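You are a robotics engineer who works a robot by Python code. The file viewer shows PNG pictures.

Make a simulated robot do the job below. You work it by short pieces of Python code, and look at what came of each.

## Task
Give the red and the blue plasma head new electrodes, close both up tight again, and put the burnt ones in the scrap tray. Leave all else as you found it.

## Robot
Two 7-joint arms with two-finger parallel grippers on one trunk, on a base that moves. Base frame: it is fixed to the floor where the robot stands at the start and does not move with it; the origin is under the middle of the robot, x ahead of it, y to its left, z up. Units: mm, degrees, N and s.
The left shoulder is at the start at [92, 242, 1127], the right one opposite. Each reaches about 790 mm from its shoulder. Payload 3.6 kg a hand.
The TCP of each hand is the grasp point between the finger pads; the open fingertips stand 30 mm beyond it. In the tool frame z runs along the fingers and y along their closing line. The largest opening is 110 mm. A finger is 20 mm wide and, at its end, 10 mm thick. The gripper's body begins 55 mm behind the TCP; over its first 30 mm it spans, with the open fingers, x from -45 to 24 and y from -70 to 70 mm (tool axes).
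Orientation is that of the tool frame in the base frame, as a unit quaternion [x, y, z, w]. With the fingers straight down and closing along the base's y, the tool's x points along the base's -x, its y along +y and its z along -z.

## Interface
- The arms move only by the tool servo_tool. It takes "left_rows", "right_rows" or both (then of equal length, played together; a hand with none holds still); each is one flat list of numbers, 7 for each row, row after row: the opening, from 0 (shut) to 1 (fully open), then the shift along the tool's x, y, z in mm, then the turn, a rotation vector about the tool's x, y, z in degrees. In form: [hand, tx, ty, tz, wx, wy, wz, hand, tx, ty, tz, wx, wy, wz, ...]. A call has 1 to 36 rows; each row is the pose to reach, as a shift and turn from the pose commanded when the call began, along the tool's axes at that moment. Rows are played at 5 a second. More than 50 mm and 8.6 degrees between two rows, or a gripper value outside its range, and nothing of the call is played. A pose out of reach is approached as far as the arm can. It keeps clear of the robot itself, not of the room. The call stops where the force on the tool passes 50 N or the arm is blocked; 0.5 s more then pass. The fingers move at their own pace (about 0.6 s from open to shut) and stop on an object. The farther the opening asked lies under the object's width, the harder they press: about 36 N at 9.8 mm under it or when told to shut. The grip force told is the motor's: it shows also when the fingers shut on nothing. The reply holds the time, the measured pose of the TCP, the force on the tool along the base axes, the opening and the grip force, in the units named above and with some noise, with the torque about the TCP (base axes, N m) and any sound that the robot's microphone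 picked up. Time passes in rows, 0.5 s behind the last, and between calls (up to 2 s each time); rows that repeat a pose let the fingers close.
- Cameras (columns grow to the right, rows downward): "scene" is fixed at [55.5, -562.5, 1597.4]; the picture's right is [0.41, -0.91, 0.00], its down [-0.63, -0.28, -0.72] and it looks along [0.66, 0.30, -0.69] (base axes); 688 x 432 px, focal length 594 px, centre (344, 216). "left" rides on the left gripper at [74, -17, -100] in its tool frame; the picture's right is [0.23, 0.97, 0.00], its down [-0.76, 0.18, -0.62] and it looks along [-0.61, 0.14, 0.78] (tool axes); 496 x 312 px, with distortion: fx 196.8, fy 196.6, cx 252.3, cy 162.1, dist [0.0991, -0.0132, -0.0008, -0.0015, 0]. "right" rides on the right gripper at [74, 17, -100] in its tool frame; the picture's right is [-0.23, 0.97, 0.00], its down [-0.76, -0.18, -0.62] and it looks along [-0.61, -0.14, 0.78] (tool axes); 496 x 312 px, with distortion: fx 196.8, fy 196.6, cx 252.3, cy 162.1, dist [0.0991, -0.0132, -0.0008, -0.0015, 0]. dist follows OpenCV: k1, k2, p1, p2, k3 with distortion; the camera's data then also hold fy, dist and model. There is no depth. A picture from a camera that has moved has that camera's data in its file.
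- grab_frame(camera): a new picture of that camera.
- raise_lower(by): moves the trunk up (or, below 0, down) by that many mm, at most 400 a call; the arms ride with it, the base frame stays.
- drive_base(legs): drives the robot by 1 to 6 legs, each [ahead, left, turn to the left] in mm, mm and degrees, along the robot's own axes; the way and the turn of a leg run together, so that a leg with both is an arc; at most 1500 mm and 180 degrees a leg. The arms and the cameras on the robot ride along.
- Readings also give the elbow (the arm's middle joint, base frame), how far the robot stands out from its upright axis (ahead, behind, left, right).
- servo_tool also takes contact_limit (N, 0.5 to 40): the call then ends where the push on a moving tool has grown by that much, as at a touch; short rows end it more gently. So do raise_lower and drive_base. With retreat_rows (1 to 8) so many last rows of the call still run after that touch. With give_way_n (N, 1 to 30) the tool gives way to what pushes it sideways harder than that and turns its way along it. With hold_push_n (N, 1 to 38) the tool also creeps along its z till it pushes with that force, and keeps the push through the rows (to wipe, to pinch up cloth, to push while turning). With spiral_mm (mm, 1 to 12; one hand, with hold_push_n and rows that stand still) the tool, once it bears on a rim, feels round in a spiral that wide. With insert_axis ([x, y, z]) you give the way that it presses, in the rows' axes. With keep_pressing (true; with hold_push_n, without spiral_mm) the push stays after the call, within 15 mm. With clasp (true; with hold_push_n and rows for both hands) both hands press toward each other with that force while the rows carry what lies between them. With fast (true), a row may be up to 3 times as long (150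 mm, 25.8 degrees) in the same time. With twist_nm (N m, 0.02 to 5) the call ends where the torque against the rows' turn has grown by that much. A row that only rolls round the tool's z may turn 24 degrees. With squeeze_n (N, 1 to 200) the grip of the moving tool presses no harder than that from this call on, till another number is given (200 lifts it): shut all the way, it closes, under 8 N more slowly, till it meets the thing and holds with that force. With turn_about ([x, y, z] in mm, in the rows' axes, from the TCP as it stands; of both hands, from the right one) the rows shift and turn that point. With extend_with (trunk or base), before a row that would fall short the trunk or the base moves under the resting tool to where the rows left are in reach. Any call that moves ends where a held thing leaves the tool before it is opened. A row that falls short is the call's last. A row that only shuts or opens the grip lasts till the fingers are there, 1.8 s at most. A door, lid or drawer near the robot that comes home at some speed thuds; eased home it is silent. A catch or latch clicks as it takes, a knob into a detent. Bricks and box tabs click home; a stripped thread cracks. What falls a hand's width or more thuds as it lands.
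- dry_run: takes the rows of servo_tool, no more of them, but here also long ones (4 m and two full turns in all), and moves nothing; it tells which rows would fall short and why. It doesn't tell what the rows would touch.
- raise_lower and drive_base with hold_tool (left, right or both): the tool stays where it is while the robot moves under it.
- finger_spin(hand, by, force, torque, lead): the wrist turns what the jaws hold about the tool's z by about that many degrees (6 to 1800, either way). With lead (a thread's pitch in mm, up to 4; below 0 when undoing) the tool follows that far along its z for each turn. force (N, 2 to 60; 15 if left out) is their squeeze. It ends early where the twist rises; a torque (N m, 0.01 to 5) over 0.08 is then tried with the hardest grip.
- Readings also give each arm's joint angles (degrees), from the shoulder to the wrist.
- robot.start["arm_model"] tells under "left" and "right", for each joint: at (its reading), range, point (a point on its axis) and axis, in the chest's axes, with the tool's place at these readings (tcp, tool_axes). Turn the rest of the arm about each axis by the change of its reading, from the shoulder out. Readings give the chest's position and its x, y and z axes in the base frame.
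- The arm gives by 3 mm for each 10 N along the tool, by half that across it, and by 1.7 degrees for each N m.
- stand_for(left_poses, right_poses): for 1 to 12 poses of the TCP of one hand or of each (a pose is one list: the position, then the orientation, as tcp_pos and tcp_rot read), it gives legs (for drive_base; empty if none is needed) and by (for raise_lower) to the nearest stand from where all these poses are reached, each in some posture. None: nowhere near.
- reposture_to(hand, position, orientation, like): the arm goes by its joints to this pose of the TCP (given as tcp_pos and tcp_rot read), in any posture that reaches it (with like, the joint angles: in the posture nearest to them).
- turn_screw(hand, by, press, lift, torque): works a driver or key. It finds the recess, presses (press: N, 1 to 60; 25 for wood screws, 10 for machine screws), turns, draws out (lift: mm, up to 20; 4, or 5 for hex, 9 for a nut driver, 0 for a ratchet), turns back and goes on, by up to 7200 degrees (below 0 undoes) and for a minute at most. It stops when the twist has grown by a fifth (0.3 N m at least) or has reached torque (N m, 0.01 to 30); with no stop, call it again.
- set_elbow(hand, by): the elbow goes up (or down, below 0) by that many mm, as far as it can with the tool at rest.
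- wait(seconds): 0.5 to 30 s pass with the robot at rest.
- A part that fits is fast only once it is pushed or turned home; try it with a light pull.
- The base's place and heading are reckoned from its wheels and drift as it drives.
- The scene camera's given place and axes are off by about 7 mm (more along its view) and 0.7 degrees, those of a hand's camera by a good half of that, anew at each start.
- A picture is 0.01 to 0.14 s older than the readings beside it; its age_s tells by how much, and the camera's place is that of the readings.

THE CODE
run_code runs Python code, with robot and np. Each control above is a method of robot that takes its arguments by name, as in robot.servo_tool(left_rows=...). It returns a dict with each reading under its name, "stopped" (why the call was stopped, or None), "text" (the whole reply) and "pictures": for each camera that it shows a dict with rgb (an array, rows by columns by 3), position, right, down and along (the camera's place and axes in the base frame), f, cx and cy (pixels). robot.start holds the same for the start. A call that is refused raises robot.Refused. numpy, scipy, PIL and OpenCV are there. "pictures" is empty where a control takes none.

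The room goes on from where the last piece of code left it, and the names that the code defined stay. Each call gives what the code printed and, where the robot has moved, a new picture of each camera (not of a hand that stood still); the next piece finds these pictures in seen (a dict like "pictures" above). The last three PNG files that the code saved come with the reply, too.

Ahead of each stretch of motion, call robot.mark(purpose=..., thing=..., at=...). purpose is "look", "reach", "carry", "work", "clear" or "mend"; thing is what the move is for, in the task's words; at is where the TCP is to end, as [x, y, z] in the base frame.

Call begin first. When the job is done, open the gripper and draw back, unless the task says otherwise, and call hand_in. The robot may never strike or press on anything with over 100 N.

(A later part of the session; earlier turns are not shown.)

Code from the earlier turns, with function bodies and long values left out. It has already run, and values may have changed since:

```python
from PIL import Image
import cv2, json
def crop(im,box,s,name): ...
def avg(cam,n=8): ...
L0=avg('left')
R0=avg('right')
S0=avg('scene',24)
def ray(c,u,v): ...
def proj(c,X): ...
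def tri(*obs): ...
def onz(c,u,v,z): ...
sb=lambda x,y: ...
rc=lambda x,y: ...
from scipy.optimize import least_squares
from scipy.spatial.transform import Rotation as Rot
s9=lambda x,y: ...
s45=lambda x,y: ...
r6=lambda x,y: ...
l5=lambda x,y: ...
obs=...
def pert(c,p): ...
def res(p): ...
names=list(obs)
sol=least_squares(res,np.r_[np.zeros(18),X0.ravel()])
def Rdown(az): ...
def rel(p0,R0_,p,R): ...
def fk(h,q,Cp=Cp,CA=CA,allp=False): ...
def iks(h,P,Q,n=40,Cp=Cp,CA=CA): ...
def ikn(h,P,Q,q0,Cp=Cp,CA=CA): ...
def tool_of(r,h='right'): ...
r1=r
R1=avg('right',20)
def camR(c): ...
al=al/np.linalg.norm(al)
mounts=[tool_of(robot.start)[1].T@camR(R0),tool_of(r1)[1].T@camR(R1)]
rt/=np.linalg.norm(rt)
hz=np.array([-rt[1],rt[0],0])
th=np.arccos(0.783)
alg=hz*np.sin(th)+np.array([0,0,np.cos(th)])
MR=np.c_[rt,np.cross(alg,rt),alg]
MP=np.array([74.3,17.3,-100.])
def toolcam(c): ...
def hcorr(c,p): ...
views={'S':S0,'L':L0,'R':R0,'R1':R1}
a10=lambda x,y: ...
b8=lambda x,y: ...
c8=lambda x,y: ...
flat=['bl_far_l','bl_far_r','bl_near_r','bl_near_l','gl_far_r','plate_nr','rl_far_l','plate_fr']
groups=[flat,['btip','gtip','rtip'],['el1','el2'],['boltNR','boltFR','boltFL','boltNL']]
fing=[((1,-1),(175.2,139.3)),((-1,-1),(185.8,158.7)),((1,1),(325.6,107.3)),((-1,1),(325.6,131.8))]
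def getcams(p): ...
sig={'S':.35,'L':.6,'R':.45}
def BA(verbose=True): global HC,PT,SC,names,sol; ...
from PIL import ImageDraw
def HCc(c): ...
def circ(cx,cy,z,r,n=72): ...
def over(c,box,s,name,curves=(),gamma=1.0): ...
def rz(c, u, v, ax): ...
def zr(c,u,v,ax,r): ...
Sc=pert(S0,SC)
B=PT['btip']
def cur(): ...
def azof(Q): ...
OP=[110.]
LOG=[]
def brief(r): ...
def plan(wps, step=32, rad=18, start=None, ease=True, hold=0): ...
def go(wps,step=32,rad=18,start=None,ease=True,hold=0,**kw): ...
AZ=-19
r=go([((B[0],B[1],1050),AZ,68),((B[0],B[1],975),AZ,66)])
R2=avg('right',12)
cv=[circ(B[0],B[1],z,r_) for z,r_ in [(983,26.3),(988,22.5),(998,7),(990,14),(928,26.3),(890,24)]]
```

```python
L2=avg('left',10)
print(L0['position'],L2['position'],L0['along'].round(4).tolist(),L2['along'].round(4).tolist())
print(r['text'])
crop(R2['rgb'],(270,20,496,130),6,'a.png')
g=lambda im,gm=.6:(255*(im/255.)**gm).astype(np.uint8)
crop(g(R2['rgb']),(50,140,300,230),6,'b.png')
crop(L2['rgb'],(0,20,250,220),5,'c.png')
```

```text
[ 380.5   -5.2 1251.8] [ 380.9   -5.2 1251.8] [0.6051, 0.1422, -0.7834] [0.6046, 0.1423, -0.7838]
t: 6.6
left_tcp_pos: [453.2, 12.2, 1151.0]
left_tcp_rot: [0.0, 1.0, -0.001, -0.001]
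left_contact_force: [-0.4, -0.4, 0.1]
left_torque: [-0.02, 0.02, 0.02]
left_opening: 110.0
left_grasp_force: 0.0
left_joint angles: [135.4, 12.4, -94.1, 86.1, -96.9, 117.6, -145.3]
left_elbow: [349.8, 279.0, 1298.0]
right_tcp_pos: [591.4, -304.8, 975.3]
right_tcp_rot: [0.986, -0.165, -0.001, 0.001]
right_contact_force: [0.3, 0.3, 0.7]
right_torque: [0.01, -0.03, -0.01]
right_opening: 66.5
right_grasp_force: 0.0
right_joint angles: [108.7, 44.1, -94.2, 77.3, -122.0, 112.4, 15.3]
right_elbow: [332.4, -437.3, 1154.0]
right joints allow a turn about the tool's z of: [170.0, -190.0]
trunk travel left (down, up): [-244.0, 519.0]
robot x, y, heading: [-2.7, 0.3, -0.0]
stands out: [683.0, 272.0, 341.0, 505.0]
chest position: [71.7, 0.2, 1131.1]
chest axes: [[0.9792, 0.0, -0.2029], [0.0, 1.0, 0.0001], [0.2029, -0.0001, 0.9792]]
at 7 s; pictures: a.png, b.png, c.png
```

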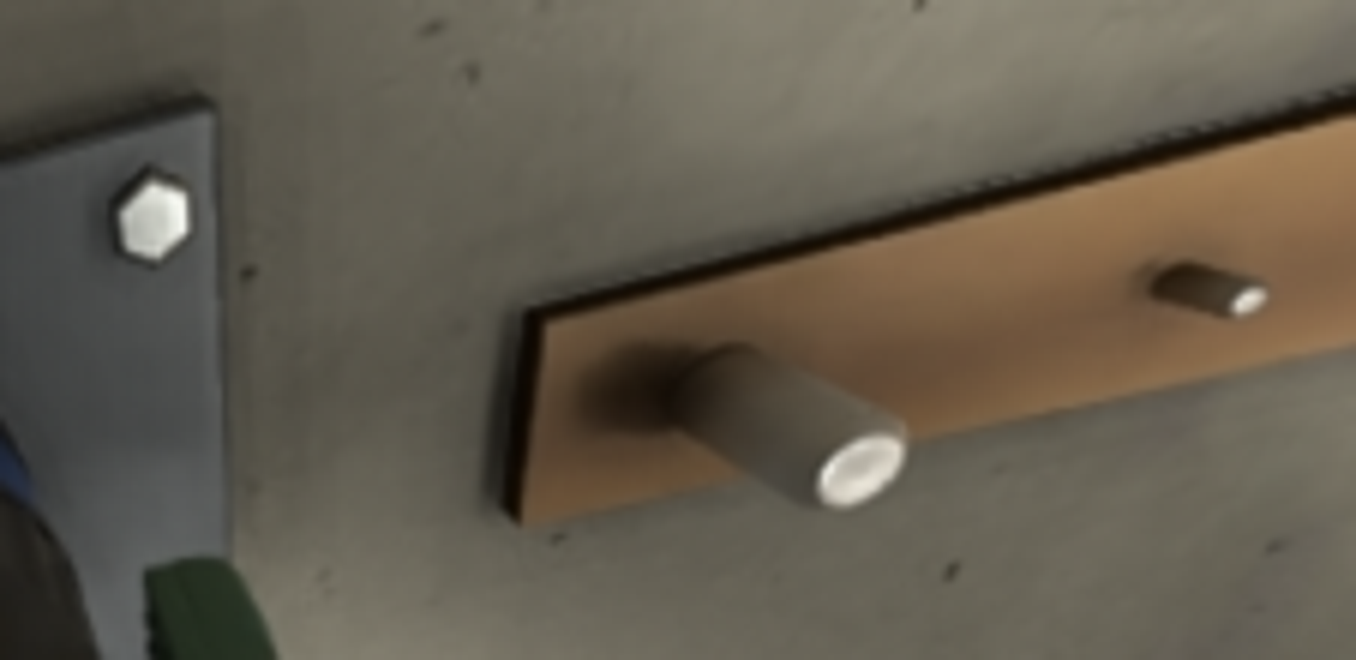

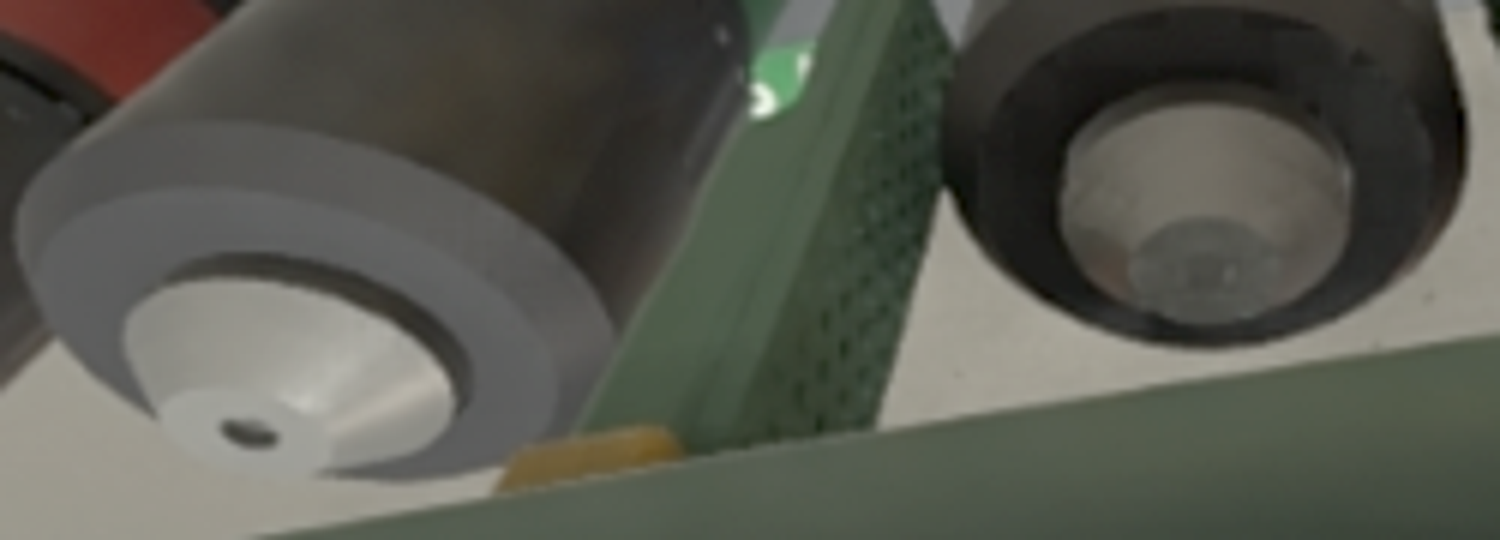

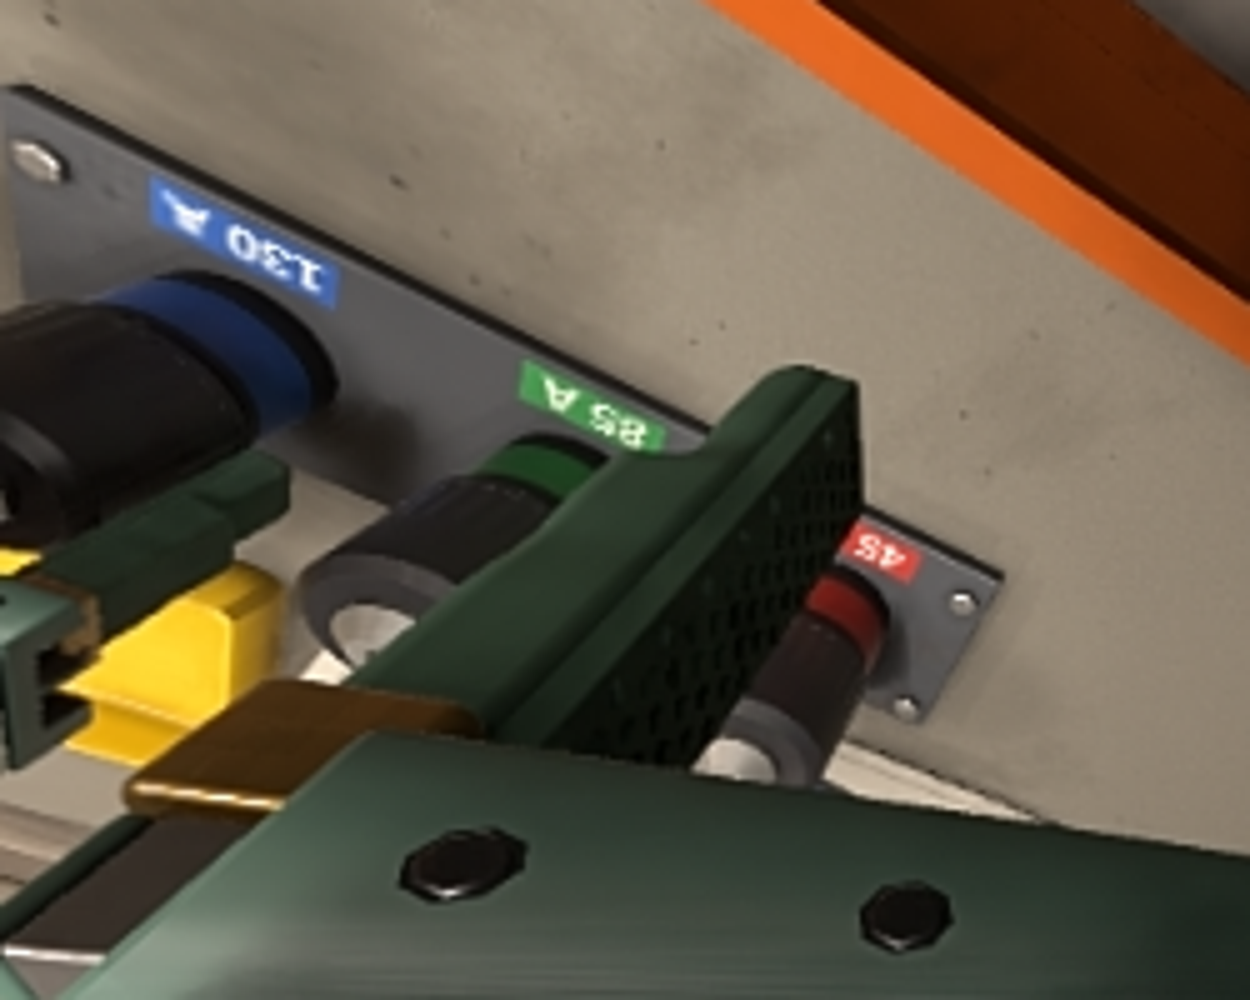

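```python
r2=r
views['R2']=R2
a6=lambda x,y:('R2',270+x/6-.5,20+y/6-.5)
b6=lambda x,y:('R2',50+x/6-.5,140+y/6-.5)
obs['boltFR']+=[a6(154,218)];obs['plate_fr']+=[a6(213,107)];obs['el1']+=[a6(861,467)];obs['peg']+=[a6(1247,298)];obs['strip']+=[a6(521,527)]
obs['gtip']+=[b6(249,433)];obs['btip']+=[b6(1208,270)]
obs['k1']=[a10(864,298),a6(248,272),s9(958,831)]
obs['k2']=[a10(1032,27),a6(431,28)];obs['k3']=[a10(1077,75),a6(470,73)]
obs['k4']=[c8(141,579),a6(558,539),s45(708,820)];obs['k5']=[c8(484,614),a6(951,571)];obs['k6']=[c8(747,588),a6(1273,546)]
groups.append(['k1','k2','k3','k4','k5','k6'])
BA()
def fromread(c,r):
    p,Q=tool_of(r);d=dict(c);d['position']=p+Q@MP;d['right'],d['down'],d['along']=(Q@MR).T;return d
keep=dict(views);keepR0=R0
views.update(R=fromread(R0,robot.start),R1=fromread(R1,r1),R2=fromread(R2,r2));R0=views['R']
BA(False);print({k:PT[k] for k in('btip','rtip','el1','k1')})
views=keep;R0=keepR0;BA(False)
```

```text
[[-1.96 -2.29 -7.7   0.21  0.46 -0.09]
 [ 0.56  1.26  0.08  0.08  0.38 -0.12]
 [ 6.27  0.93  0.76  0.21 -0.35  0.02]] [0.33 0.29 1.53 0.03 0.06 0.09] [-0.46 -0.92] 0.9106844790530064
btip [ 591.17 -306.65  998.71] [0.32 0.26 1.54] [('S', [0.1, 0.3]), ('R', [0.0, -0.8]), ('R1', [0.5, -0.1]), ('R2', [-0.2, 0.1])]
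boltNR [ 544.66 -337.47  895.26] [0.36 0.31 1.61] [('S', [0.0, 0.1]), ('R', [0.4, 0.2]), ('L', [0.5, 0.6]), ('R1', [0.1, 0.0])]
boltFR [ 608.15 -359.66  895.25] [0.29 0.25 1.62] [('S', [0.4, 0.1]), ('R', [0.3, 0.2]), ('R1', [0.0, -0.1]), ('R2', [-0.1, 0.1])]
bl_far_l [ 570.93 -276.27  891.85] [0.66 0.54 1.62] [('S', [-0.0, -0.0]), ('R', [-0.9, -0.5]), ('L', [0.2, 0.4])]
bl_far_r [ 555.76 -317.54  891.93] [0.74 0.54 1.62] [('S', [0.2, 0.3]), ('R', [-0.2, -1.3]), ('L', [0.7, 0.8])]
bl_near_r [ 541.5  -312.38  891.83] [0.65 0.51 1.62] [('S', [0.2, -0.3]), ('R', [0.5, -0.8]), ('L', [-0.1, -0.4])]
bl_near_l [ 556.27 -271.01  891.82] [0.62 0.51 1.62] [('S', [0.0, -0.1]), ('R', [0.2, -0.3]), ('L', [-0.3, 0.0])]
gl_far_r [ 586.57 -228.64  891.89] [0.44 0.53 1.62] [('S', [0.2, 0.4]), ('R', [-0.3, -1.1]), ('L', [-0.5, -1.1]), ('R1', [-0.5, -0.0])]
plate_nr [ 527.78 -340.72  891.75] [0.39 0.29 1.62] [('S', [-0.1, -1.6]), ('R', [0.1, 0.1]), ('L', [-0.3, -1.4]), ('R1', [0.0, -0.0])]
el1 [ 540.91 -420.25  922.86] [0.42 0.28 1.57] [('S', [0.2, 0.2]), ('R', [0.2, 0.5]), ('R1', [-0.2, -0.0]), ('R2', [0.1, 0.0])]
strip [ 533.8  -391.95  889.14] [0.43 0.26 1.62] [('S', [-0.5, -0.3]), ('R', [-0.1, -0.1]), ('R1', [0.2, 0.3]), ('R2', [-0.0, -0.2])]
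tray_nr [ 648.27 -460.75  916.  ] [2.36 0.7  3.07] [('S', [0.0, -0.2]), ('R', [-0.2, -0.8])]
rl_far_l [635.11 -97.05 891.85] [1.65 1.05 1.62] [('R', [-0.3, -0.5]), ('L', [0.1, 0.6])]
boltNL [636.27 -75.29 895.25] [1.36 1.01 1.63] [('R', [0.0, -0.1]), ('L', [-0.1, 0.2])]
gtip [ 622.43 -217.46  998.65] [0.33 0.48 1.54] [('S', [0.1, 0.1]), ('R1', [0.5, 0.2]), ('R2', [-0.2, -0.1])]
rtip [ 653.97 -128.15  998.68] [0.4  0.54 1.56] [('S', [-0.1, -0.1]), ('R1', [0.0, -0.0])]
boltFL [699.94 -98.38 895.23] [0.45 0.67 1.63] [('L', [-0.3, 0.2]), ('R1', [-0.0, 0.0])]
el2 [ 504.64 -523.26  922.91] [0.56 0.4  1.58] [('S', [0.3, 0.0]), ('R1', [-0.1, 0.0])]
peg [ 522.72 -471.57  900.8 ] [0.48 0.36 1.57] [('S', [-0.0, 0.2]), ('R1', [-0.2, -0.0]), ('R', [-0.0, -0.1]), ('R2', [0.1, 0.0])]
plate_fr [ 614.47 -371.26  891.78] [0.3  0.26 1.61] [('S', [-0.6, -0.5]), ('R1', [-0.0, -0.1]), ('R', [0.4, -0.4]), ('R2', [0.1, 0.1])]
k1 [ 590.72 -369.46  881.89] [0.31 0.25 1.59] [('R1', [0.1, -0.0]), ('R2', [-0.0, -0.0]), ('S', [-0.4, 0.0])]
k2 [ 604.77 -399.16  881.88] [0.35 0.28 1.59] [('R1', [-0.1, 0.3]), ('R2', [0.0, -0.1])]
k3 [ 597.14 -402.23  881.87] [0.36 0.28 1.59] [('R1', [-0.1, 0.4]), ('R2', [0.1, -0.2])]
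k4 [ 523.48 -398.23  881.96] [0.42 0.25 1.58] [('R1', [0.0, 0.1]), ('R2', [-0.0, -0.2]), ('S', [-0.4, 0.3])]
k5 [ 482.   -449.95  881.83] [0.58 0.37 1.59] [('R1', [-0.3, 0.0]), ('R2', [0.1, 0.0])]
k6 [ 460.01 -490.58  881.82] [0.68 0.46 1.59] [('R1', [-0.3, 0.0]), ('R2', [0.1, 0.0])]
[[-6.71 -5.25 -2.61  0.22  0.55  0.04]
 [ 0.62  1.9   0.48  0.13  0.24 -0.41]
 [ 4.26  2.94  0.43  0.3  -0.25  0.15]] [0.36 0.34 1.48 0.04 0.07 0.1 ] [-0.47 -0.37] 1.0062675252399356
{'btip': array([ 590.64, -305.76,  996.97]), 'rtip': array([ 653.4 , -124.82,  997.02]), 'el1': array([ 540.35, -420.29,  919.44]), 'k1': array([ 590.51, -368.82,  877.73])}
[[-1.96 -2.29 -7.7   0.21  0.46 -0.09]
 [ 0.56  1.26  0.08  0.08  0.38 -0.12]
 [ 6.27  0.93  0.76  0.21 -0.35  0.02]] [0.33 0.29 1.53 0.03 0.06 0.09] [-0.46 -0.92] 0.9106844790530064
at 7 s; pictures: none, as the robot has not moved
```

```python
B=np.array([591.1,-306.5,998.7]);RD=PT['rtip'].copy()
robot.mark(purpose='work',thing='outer cap of the blue plasma head',at=[591.2,-306.4,976])
r=robot.servo_tool(right_rows=[0,0,0,0,0,0,0]);brief(r);OP[0]=0
r=robot.servo_tool(right_rows=[0,0,0,0,0,0,-1, 0,0,0,0,0,0,-2]);brief(r)
```

```text
t 7.5 stop None | tcp [ 591.67 -306.58  976.35] rd [592.1, -308.4, 976.3] az -19.0 tilt [-0.42 -0.04] | F [-0.7, -2.8, 1.6] T [0.03, -0.01, -0.01] open 53.4 grip 36.6 j [ 109.   44.  -94.   77. -122.  112.   15.]
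   >> ["right joints allow a turn about the tool's z of: [170.0, -190.0]"]
t 8.3 stop None | tcp [ 591.26 -307.23  976.55] rd [592.1, -308.4, 976.3] az -17.5 tilt [-0.4  -0.18] | F [3.3, -0.9, 2.5] T [0.04, -0.01, -0.33] open 53.4 grip 36.0 j [ 109.   44.  -94.   77. -122.  112.   14.]
   >> ["right joints allow a turn about the tool's z of: [180.0, -190.0]"]
at 8 s; pictures: scene, right
```

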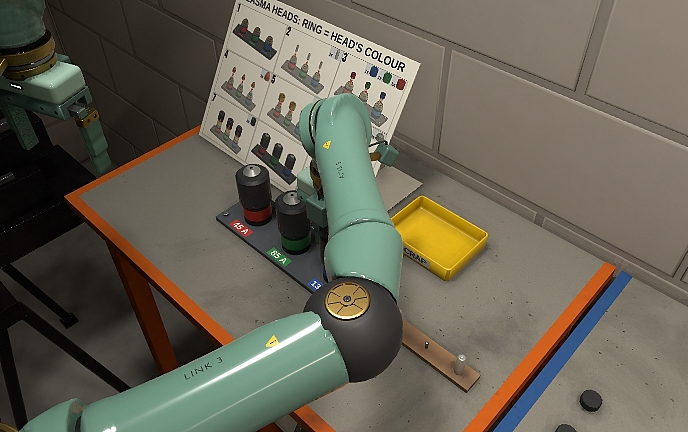

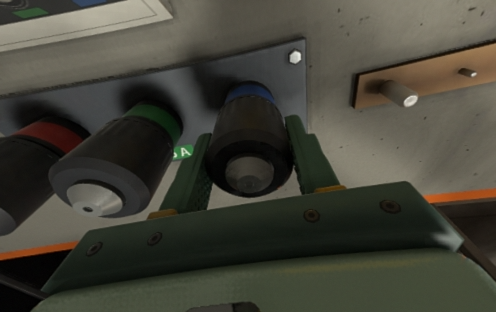

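```python
r3=r;R3=avg('right',12)
gray=lambda c:cv2.cvtColor(c['rgb'],cv2.COLOR_RGB2GRAY)
def track(c0,c1,pts,win=9,guess=None):
    p0=np.float32(pts).reshape(-1,1,2)
    g_=None if guess is None else np.float32(guess).reshape(-1,1,2)
    p1,st,er=cv2.calcOpticalFlowPyrLK(gray(c0),gray(c1),p0,g_,winSize=(win,win),maxLevel=2,flags=0 if guess is None else cv2.OPTFLOW_USE_INITIAL_FLOW)
    return p1.reshape(-1,2)
ns=['boltFR','plate_fr','el1','peg','strip','gtip','k1','k2','k3','k4','k5']
X=np.array([PT[n] for n in ns]);u2=np.array([[o[1:] for o in obs[n] if o[0]=='R2'][0] for n in ns])
u3=track(R2,R3,u2,13)
for nm,(ca,cb) in dict(cam=(R2,R3),read=(fromread(R2,r2),fromread(R3,r3))).items():
    print(nm,((u3-u2)-(proj(HCc(cb),X)-proj(HCc(ca),X))).T)
def pnp(c,X,uv):
    c0=HCc(c);p,Q=toolcam(c)
    def mk(x):
        d=dict(c0);Rr=Rot.from_rotvec(np.radians(x[3:])).as_matrix();d['position']=p+x[:3]+Rr@(c0['position']-p)
        for k in('right','down','along'): d[k]=Rr@c0[k]
        return d
    s=least_squares(lambda x:np.r_[(proj(mk(x),X)-uv).ravel()/.2,x[:3]/3,x[3:]/.4],np.zeros(6),loss='soft_l1')
    return p+s.x[:3],s.x[3:],np.sqrt(np.mean((s.fun[:-6]*.2)**2)),mk(s.x)
print(pnp(R2,X,u2)[:3],pnp(R3,X,u3)[:3])
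for rr in (robot.start,r1,r2,LOG[-2][0],r3):
    p,Q=fk('right',rr['right_joint angles'],np.array(rr['chest position']),np.array(rr['chest axes']).T);print(p,rr['right_tcp_pos'],rr['right_tcp_rot'])
```

```text
cam [[ 0.56  0.53  2.18  3.    1.45  0.87  0.93  0.88  0.95  1.63  2.37]
 [-1.21 -1.55 -1.86 -2.25 -1.32 -0.71 -1.31 -1.71 -1.65 -1.21 -1.2 ]]
read [[ 2.62  2.81  5.31  6.23  3.35  0.8   2.84  3.46  3.51  3.43  4.33]
 [-3.83 -4.47 -3.97 -4.42 -2.97 -2.   -3.58 -4.67 -4.45 -2.77 -2.66]]
(array([ 591.47, -305.77,  976.07]), array([-0.06, -0.03, -0.01]), np.float64(0.08395191882614275)) (array([ 590.74, -306.33,  976.54]), array([ 0.01, -0.28, -0.38]), np.float64(0.11997466203216293))
[ 314.01 -263.35 1225.2 ] [316.2, -263.1, 1224.4] [0.0, 1.0, 0.001, 0.0]
[ 584.97 -309.36 1110.08] [586.7, -308.5, 1110.7] [0.986, -0.164, 0.0, 0.0]
[ 589.62 -305.48  976.38] [591.4, -304.8, 975.3] [0.986, -0.165, -0.001, 0.001]
[ 589.68 -306.24  976.49] [592.1, -308.4, 976.3] [0.986, -0.166, -0.001, 0.001]
[ 589.33 -306.73  976.16] [592.1, -308.4, 976.3] [0.988, -0.154, -0.001, 0.001]
at 8 s; pictures: none, as the robot has not moved
```

```python
r=robot.servo_tool(right_rows=[0,0,0,0,0,0,-2, 0,0,0,0,0,0,-4]);brief(r)
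```

```text
t 9.1 stop None | tcp [ 591.42 -307.58  976.44] rd [592.1, -308.4, 976.3] az -13.6 tilt [-0.19 -0.15] | F [2.6, -1.2, 2.4] T [-0.01, -0.02, -0.35] open 53.4 grip 36.0 j [ 109.   44.  -95.   77. -122.  112.   10.]
   >> ["right joints allow a turn about the tool's z of: [180.0, -180.0]"]
at 9 s; pictures: scene, right
```

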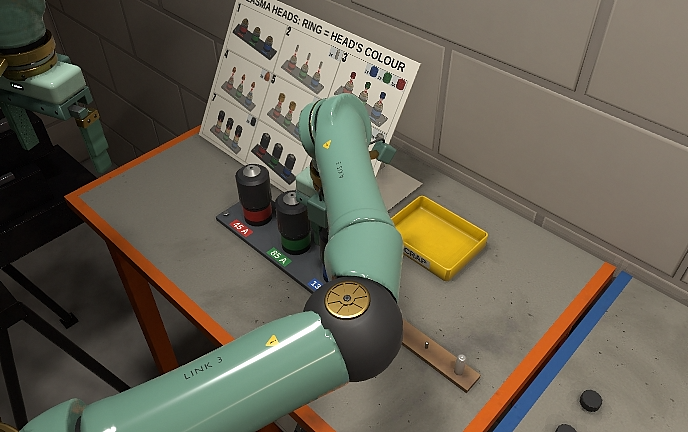

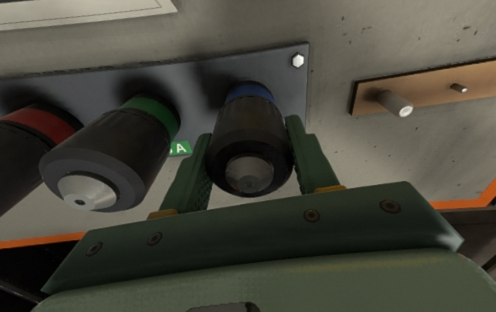

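```python
r=robot.finger_spin(hand='right',by=-900,force=30,torque=1.0,lead=-2);brief(r)
R4=avg('right',8)
over(HCc(R4),(130,50,370,240),5,'a.png',[circ(B[0],B[1],z,r_) for z,r_ in [(983,26.3),(988,22.5),(998.7,7),(990.5,14),(928,26.3),(891.8,24)]],.7)
```

```text
t 78.3 stop None | tcp [ 591.6  -306.65  980.93] rd [592.2, -307.4, 980.6] az -13.4 tilt [-0.93 -0.14] | F [0.6, 0.3, -1.0] T [0.01, 0.0, 0.0] open 68.5 grip 0.0 j [ 111.   44.  -98.   77. -119.  112.   10.]
   >> ['fingers rolled: -900.0', 'strokes: 7']
at 78 s; pictures: scene, right, a.png
```

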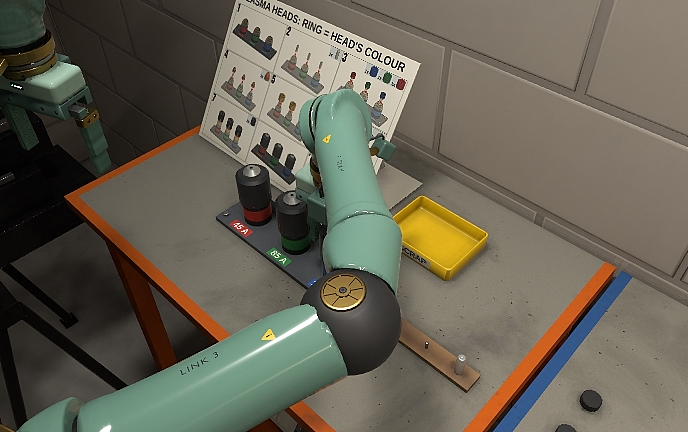

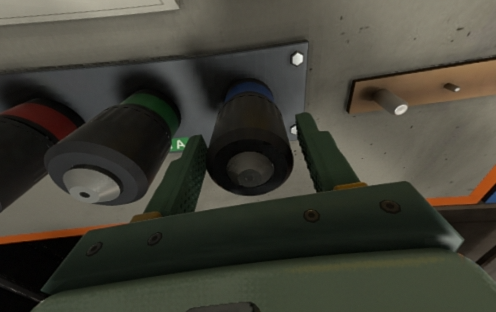

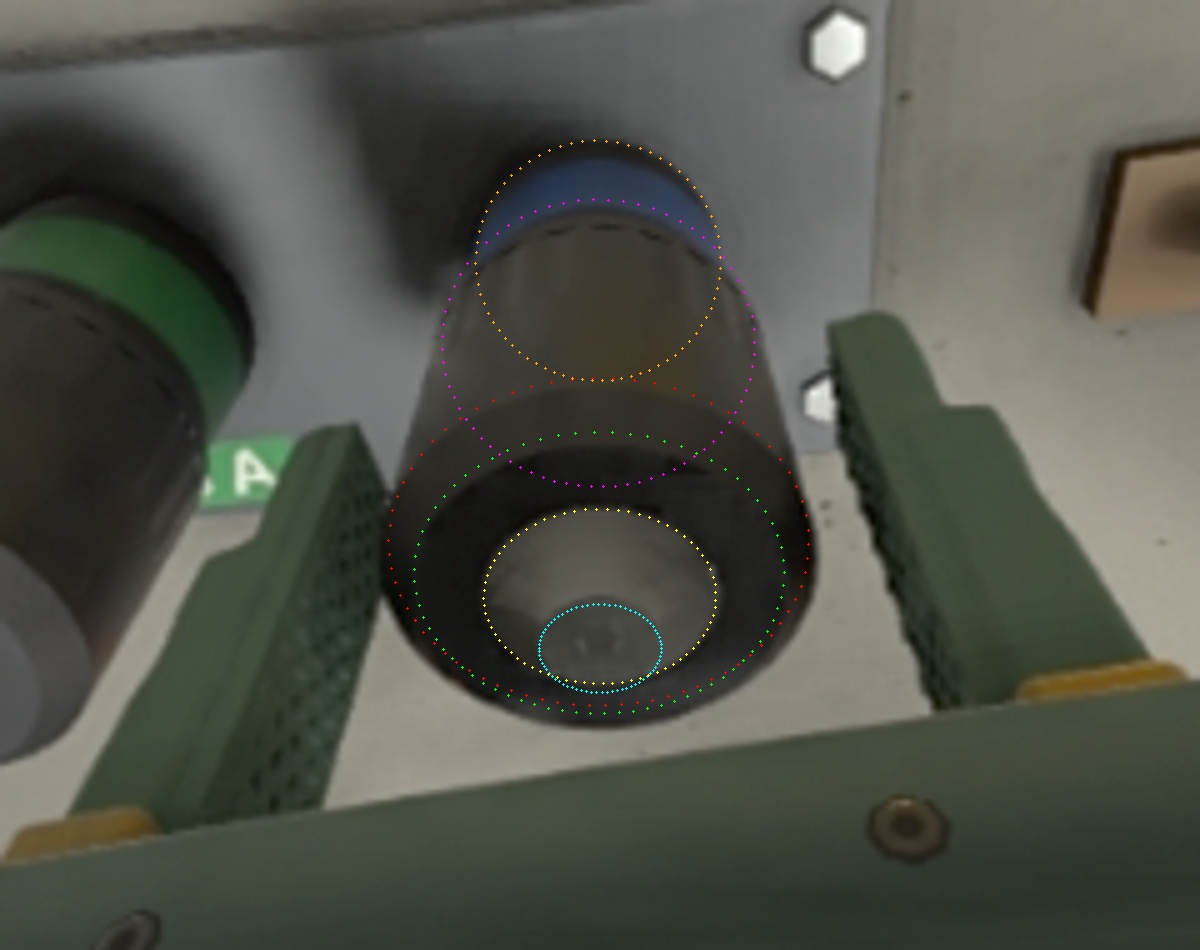

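```python
print(r['text'])
r4=r
p,Q=fk('right',r['right_joint angles'],np.array(r['chest position']),np.array(r['chest axes']).T);print(p,np.degrees(Q[:2,2]),np.degrees(tool_of(r)[1][:2,2]))
def rays(c,uv):
    K=np.array([[c['f'],0,c['cx']],[0,c.get('fy',c['f']),c['cy']],[0,0,1]])
    xy=cv2.undistortPointsIter(np.asarray(uv,float).reshape(-1,1,2),K,np.array(c.get('dist',np.zeros(5))),None,None,(3,30,1e-9)).reshape(-1,2)
    return c['along']+xy[:,:1]*c['right']+xy[:,1:]*c['down']
def match(cref,cnew,X,h=6,srch=6):
    # patch about X (taken as level) is warped from the reference view and sought in the new one
    u=proj(cnew,X)[0];ui=np.round(u).astype(int)
    if not(h+srch<=ui[0]<496-h-srch-1 and h+srch<=ui[1]<312-h-srch-1): return None
    gx,gy=np.meshgrid(np.arange(-h,h+1)+ui[0],np.arange(-h,h+1)+ui[1])
    D=rays(cnew,np.c_[gx.ravel(),gy.ravel()]);W=cnew['position']+D*((X[2]-cnew['position'][2])/D[:,2])[:,None]
    m=proj(cref,W).astype(np.float32).reshape(2*h+1,2*h+1,2)
    T=cv2.remap(gray(cref).astype(np.float32),m[...,0],m[...,1],cv2.INTER_CUBIC)
    I=gray(cnew).astype(np.float32)[ui[1]-h-srch:ui[1]+h+srch+1,ui[0]-h-srch:ui[0]+h+srch+1]
    k=4;cc=cv2.matchTemplate(cv2.resize(I,None,fx=k,fy=k,interpolation=cv2.INTER_CUBIC),cv2.resize(T,None,fx=k,fy=k,interpolation=cv2.INTER_CUBIC),cv2.TM_CCOEFF_NORMED)
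    j,i=np.unravel_index(cc.argmax(),cc.shape)
    if not(0<i<cc.shape[1]-1 and 0<j<cc.shape[0]-1): return None
    sub=lambda a,b,c:(a-c)/(2*(a-2*b+c))
    return u+np.array([i+sub(*cc[j,i-1:i+2]),j+sub(*cc[j-1:j+2,i])])/k-srch,float(cc.max())
REF={n:[o[0] for o in obs[n] if o[0] in('R1','R2')][-1] for n in obs if any(o[0] in('R1','R2') for o in obs[n])}
def locate(c,ns=None,verbose=False):
    X=[];U=[];used=[]
    for n in (ns or REF):
        if n in('btip',):continue
        m=match(HCc(views[REF[n]]),HCc(c),PT[n],h=5)
        if m and m[1]>.85: X.append(PT[n]);U.append(m[0]);used.append(n)
    p,w,e,cc=pnp(c,np.array(X),np.array(U))
    print('located',len(X),'shift',p-toolcam(c)[0],'rot',w,'rms %.2f'%e)
    if verbose: print([(n,(proj(cc,x)[0]-u).round(1).tolist()) for n,x,u in zip(used,X,U)])
    return cc
for c in (R2,R3,R4): cc=locate(c,verbose=True)
over(cc,(130,50,370,240),5,'a.png',[circ(B[0],B[1],z,r_) for z,r_ in [(983+3.75,26.3),(988+3.75,22.5),(998.7,7),(990.5,14),(928+3.75,26.3),(891.8,24)]],.7)
```

```text
t: 78.3
left_tcp_pos: [453.2, 12.2, 1151.0]
left_tcp_rot: [-0.001, 1.0, -0.001, 0.0]
left_contact_force: [0.8, 0.1, 0.3]
left_mean force: [-0.1, -0.07, -0.04]
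left_torque: [0.01, -0.01, -0.01]
left_opening: 110.0
left_grasp_force: 0.1
left_joint angles: [135.4, 12.4, -94.1, 86.1, -96.9, 117.6, -145.3]
left_elbow: [349.8, 279.0, 1298.0]
right_tcp_pos: [592.2, -307.4, 980.6]
right_tcp_rot: [0.993, -0.116, -0.006, 0.003]
right_contact_force: [0.6, 0.3, -1.0]
right_mean force: [0.5, 0.03, 0.19]
right_torque: [0.01, 0.0, 0.0]
right_opening: 68.5
right_grasp_force: 0.0
right_joint angles: [111.3, 43.6, -97.6, 76.6, -119.1, 111.5, 9.6]
right_elbow: [335.0, -437.0, 1164.7]
trunk travel left (down, up): [-244.0, 519.0]
robot x, y, heading: [-2.7, 0.3, -0.0]
stands out: [688.0, 272.0, 341.0, 505.0]
chest position: [71.7, 0.2, 1131.1]
chest axes: [[0.9792, 0.0, -0.2029], [0.0, 1.0, 0.0001], [0.2029, -0.0001, 0.9792]]
fingers rolled: -900.0
strokes: 7
[ 589.54 -305.77  981.65] [-0.73 -0.19] [-0.72 -0.26]
located 12 shift [-0.    0.02 -0.  ] rot [-0.01 -0.01 -0.  ] rms 0.05
[('boltFR', [0.1, 0.0]), ('el1', [0.0, -0.0]), ('strip', [0.0, -0.0]), ('gtip', [0.0, -0.0]), ('peg', [0.0, -0.0]), ('plate_fr', [0.0, -0.0]), ('k1', [-0.1, 0.0]), ('k2', [0.0, -0.0]), ('k3', [0.0, -0.0]), ('k4', [-0.2, 0.1]), ('k5', [0.0, -0.0]), ('k6', [0.0, -0.0])]
located 12 shift [-0.57  0.86 -0.05] rot [ 0.05 -0.26 -0.37] rms 0.09
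[('boltFR', [0.1, -0.1]), ('el1', [-0.2, 0.1]), ('strip', [0.1, 0.2]), ('gtip', [-0.0, 0.0]), ('peg', [0.0, -0.1]), ('plate_fr', [0.1, 0.0]), ('k1', [0.0, 0.1]), ('k2', [-0.1, 0.0]), ('k3', [0.0, -0.1]), ('k4', [-0.1, -0.1]), ('k5', [-0.0, 0.0]), ('k6', [0.1, -0.0])]
located 12 shift [-0.81  0.44  0.58] rot [-0.01 -0.2   0.04] rms 0.11
[('boltFR', [0.0, 0.1]), ('el1', [-0.0, -0.0]), ('strip', [0.1, -0.1]), ('gtip', [-0.0, 0.0]), ('peg', [0.0, -0.0]), ('plate_fr', [0.1, -0.0]), ('k1', [-0.4, 0.1]), ('k2', [-0.0, 0.1]), ('k3', [0.2, 0.0]), ('k4', [-0.3, -0.1]), ('k5', [-0.0, -0.0]), ('k6', [0.0, 0.1])]
at 78 s; pictures: a.png
```

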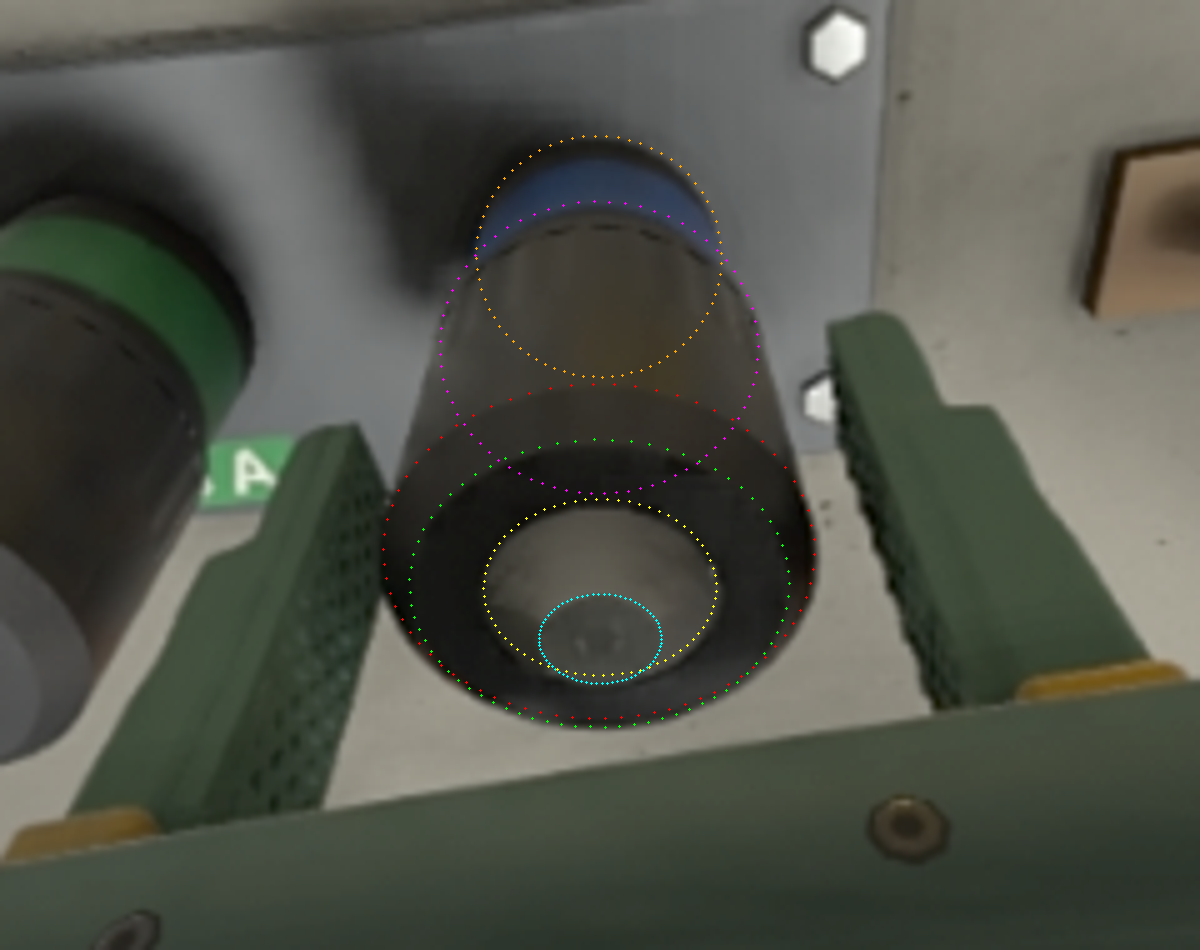

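```python
r=robot.finger_spin(hand='right',by=-1080,force=15,torque=1.0,lead=-1.5);brief(r)
R5=avg('right',8);cc=locate(R5)
over(cc,(130,50,370,240),5,'a.png',[circ(B[0],B[1],z,r_) for z,r_ in [(983+6,26.3),(988+6,22.5),(998.7,7),(990.5,14),(928+6,26.3),(891.8,24)]],.7)
```

```text
t 98.7 stop it has come off its thread and is still held | tcp [ 593.09 -307.36  987.96] rd [592.2, -306.2, 985.9] az 146.9 tilt [-0.73 -0.44] | F [-0.2, 0.1, -1.2] T [-0.01, 0.01, 0.0] open 53.7 grip 12.6 j [ 120.   42. -112.   76. -107.  103. -148.]
   >> ['fingers rolled: -340.0', 'strokes: 3', 'stopped: it has come off its thread and is still held']
located 5 shift [-1.07  2.08 -0.46] rot [-0.02  0.44  0.06] rms 2.50
at 99 s; pictures: scene, right, a.png
```

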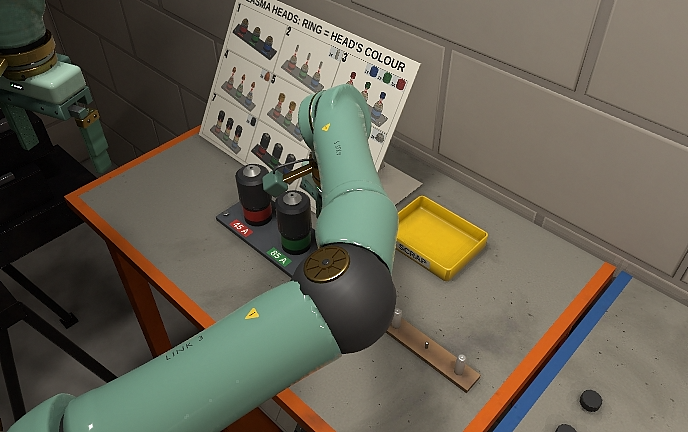

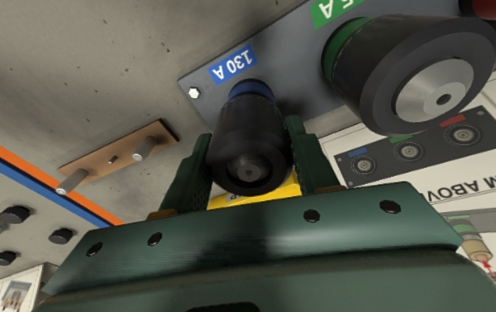

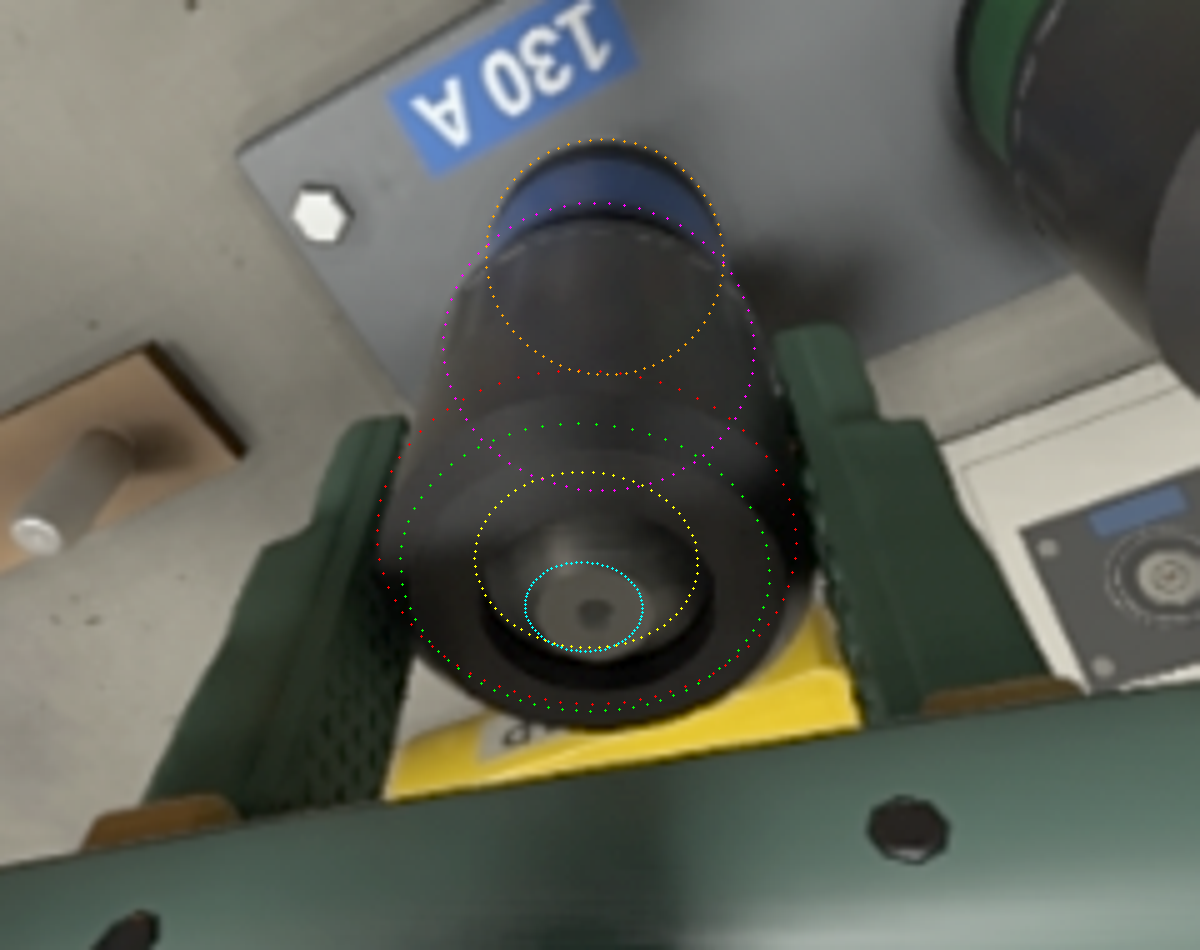

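```python
r5=r;R5=avg('right',12)
crop(R5['rgb'],(40,30,270,210),6,'a.png')
crop(R5['rgb'],(290,0,496,150),6,'b.png')
p,Q=fk('right',r['right_joint angles'],np.array(r['chest position']),np.array(r['chest axes']).T);print(p,np.degrees(Q[:2,2]),np.degrees(tool_of(r)[1][:2,2]))
c=HCc(R5)
for n in PT: print(n,proj(c,PT[n])[0].round(1))
```

```text
[ 589.7  -305.91  986.59] [-0.78 -0.32] [-0.71 -0.39]
btip [247.4 168.1]
boltNR [192.9  90.1]
boltFR [229.5 143.7]
bl_far_l [257.7  59.6]
bl_far_r [215.6  82.2]
bl_near_r [206.2  65.9]
bl_near_l [249.7  40.2]
gl_far_r [314.2  24.9]
plate_nr [176.  78.]
el1 [136.6 154.8]
strip [156.8 117.3]
tray_nr [202.9 212.9]
rl_far_l [ 578.6 -128.5]
boltNL [ 638.7 -172.9]
gtip [445.  93.]
rtip [742.5 -22. ]
boltFL [590.3 -17.6]
el2 [ 60.  189.1]
peg [109.2 160.1]
plate_fr [227.6 151. ]
k1 [214.  133.9]
k2 [208.8 154.9]
k3 [202.5 152.9]
k4 [147.3 111.8]
k5 [ 86.1 117.2]
k6 [ 49.5 127.7]
at 99 s; pictures: a.png, b.png
```

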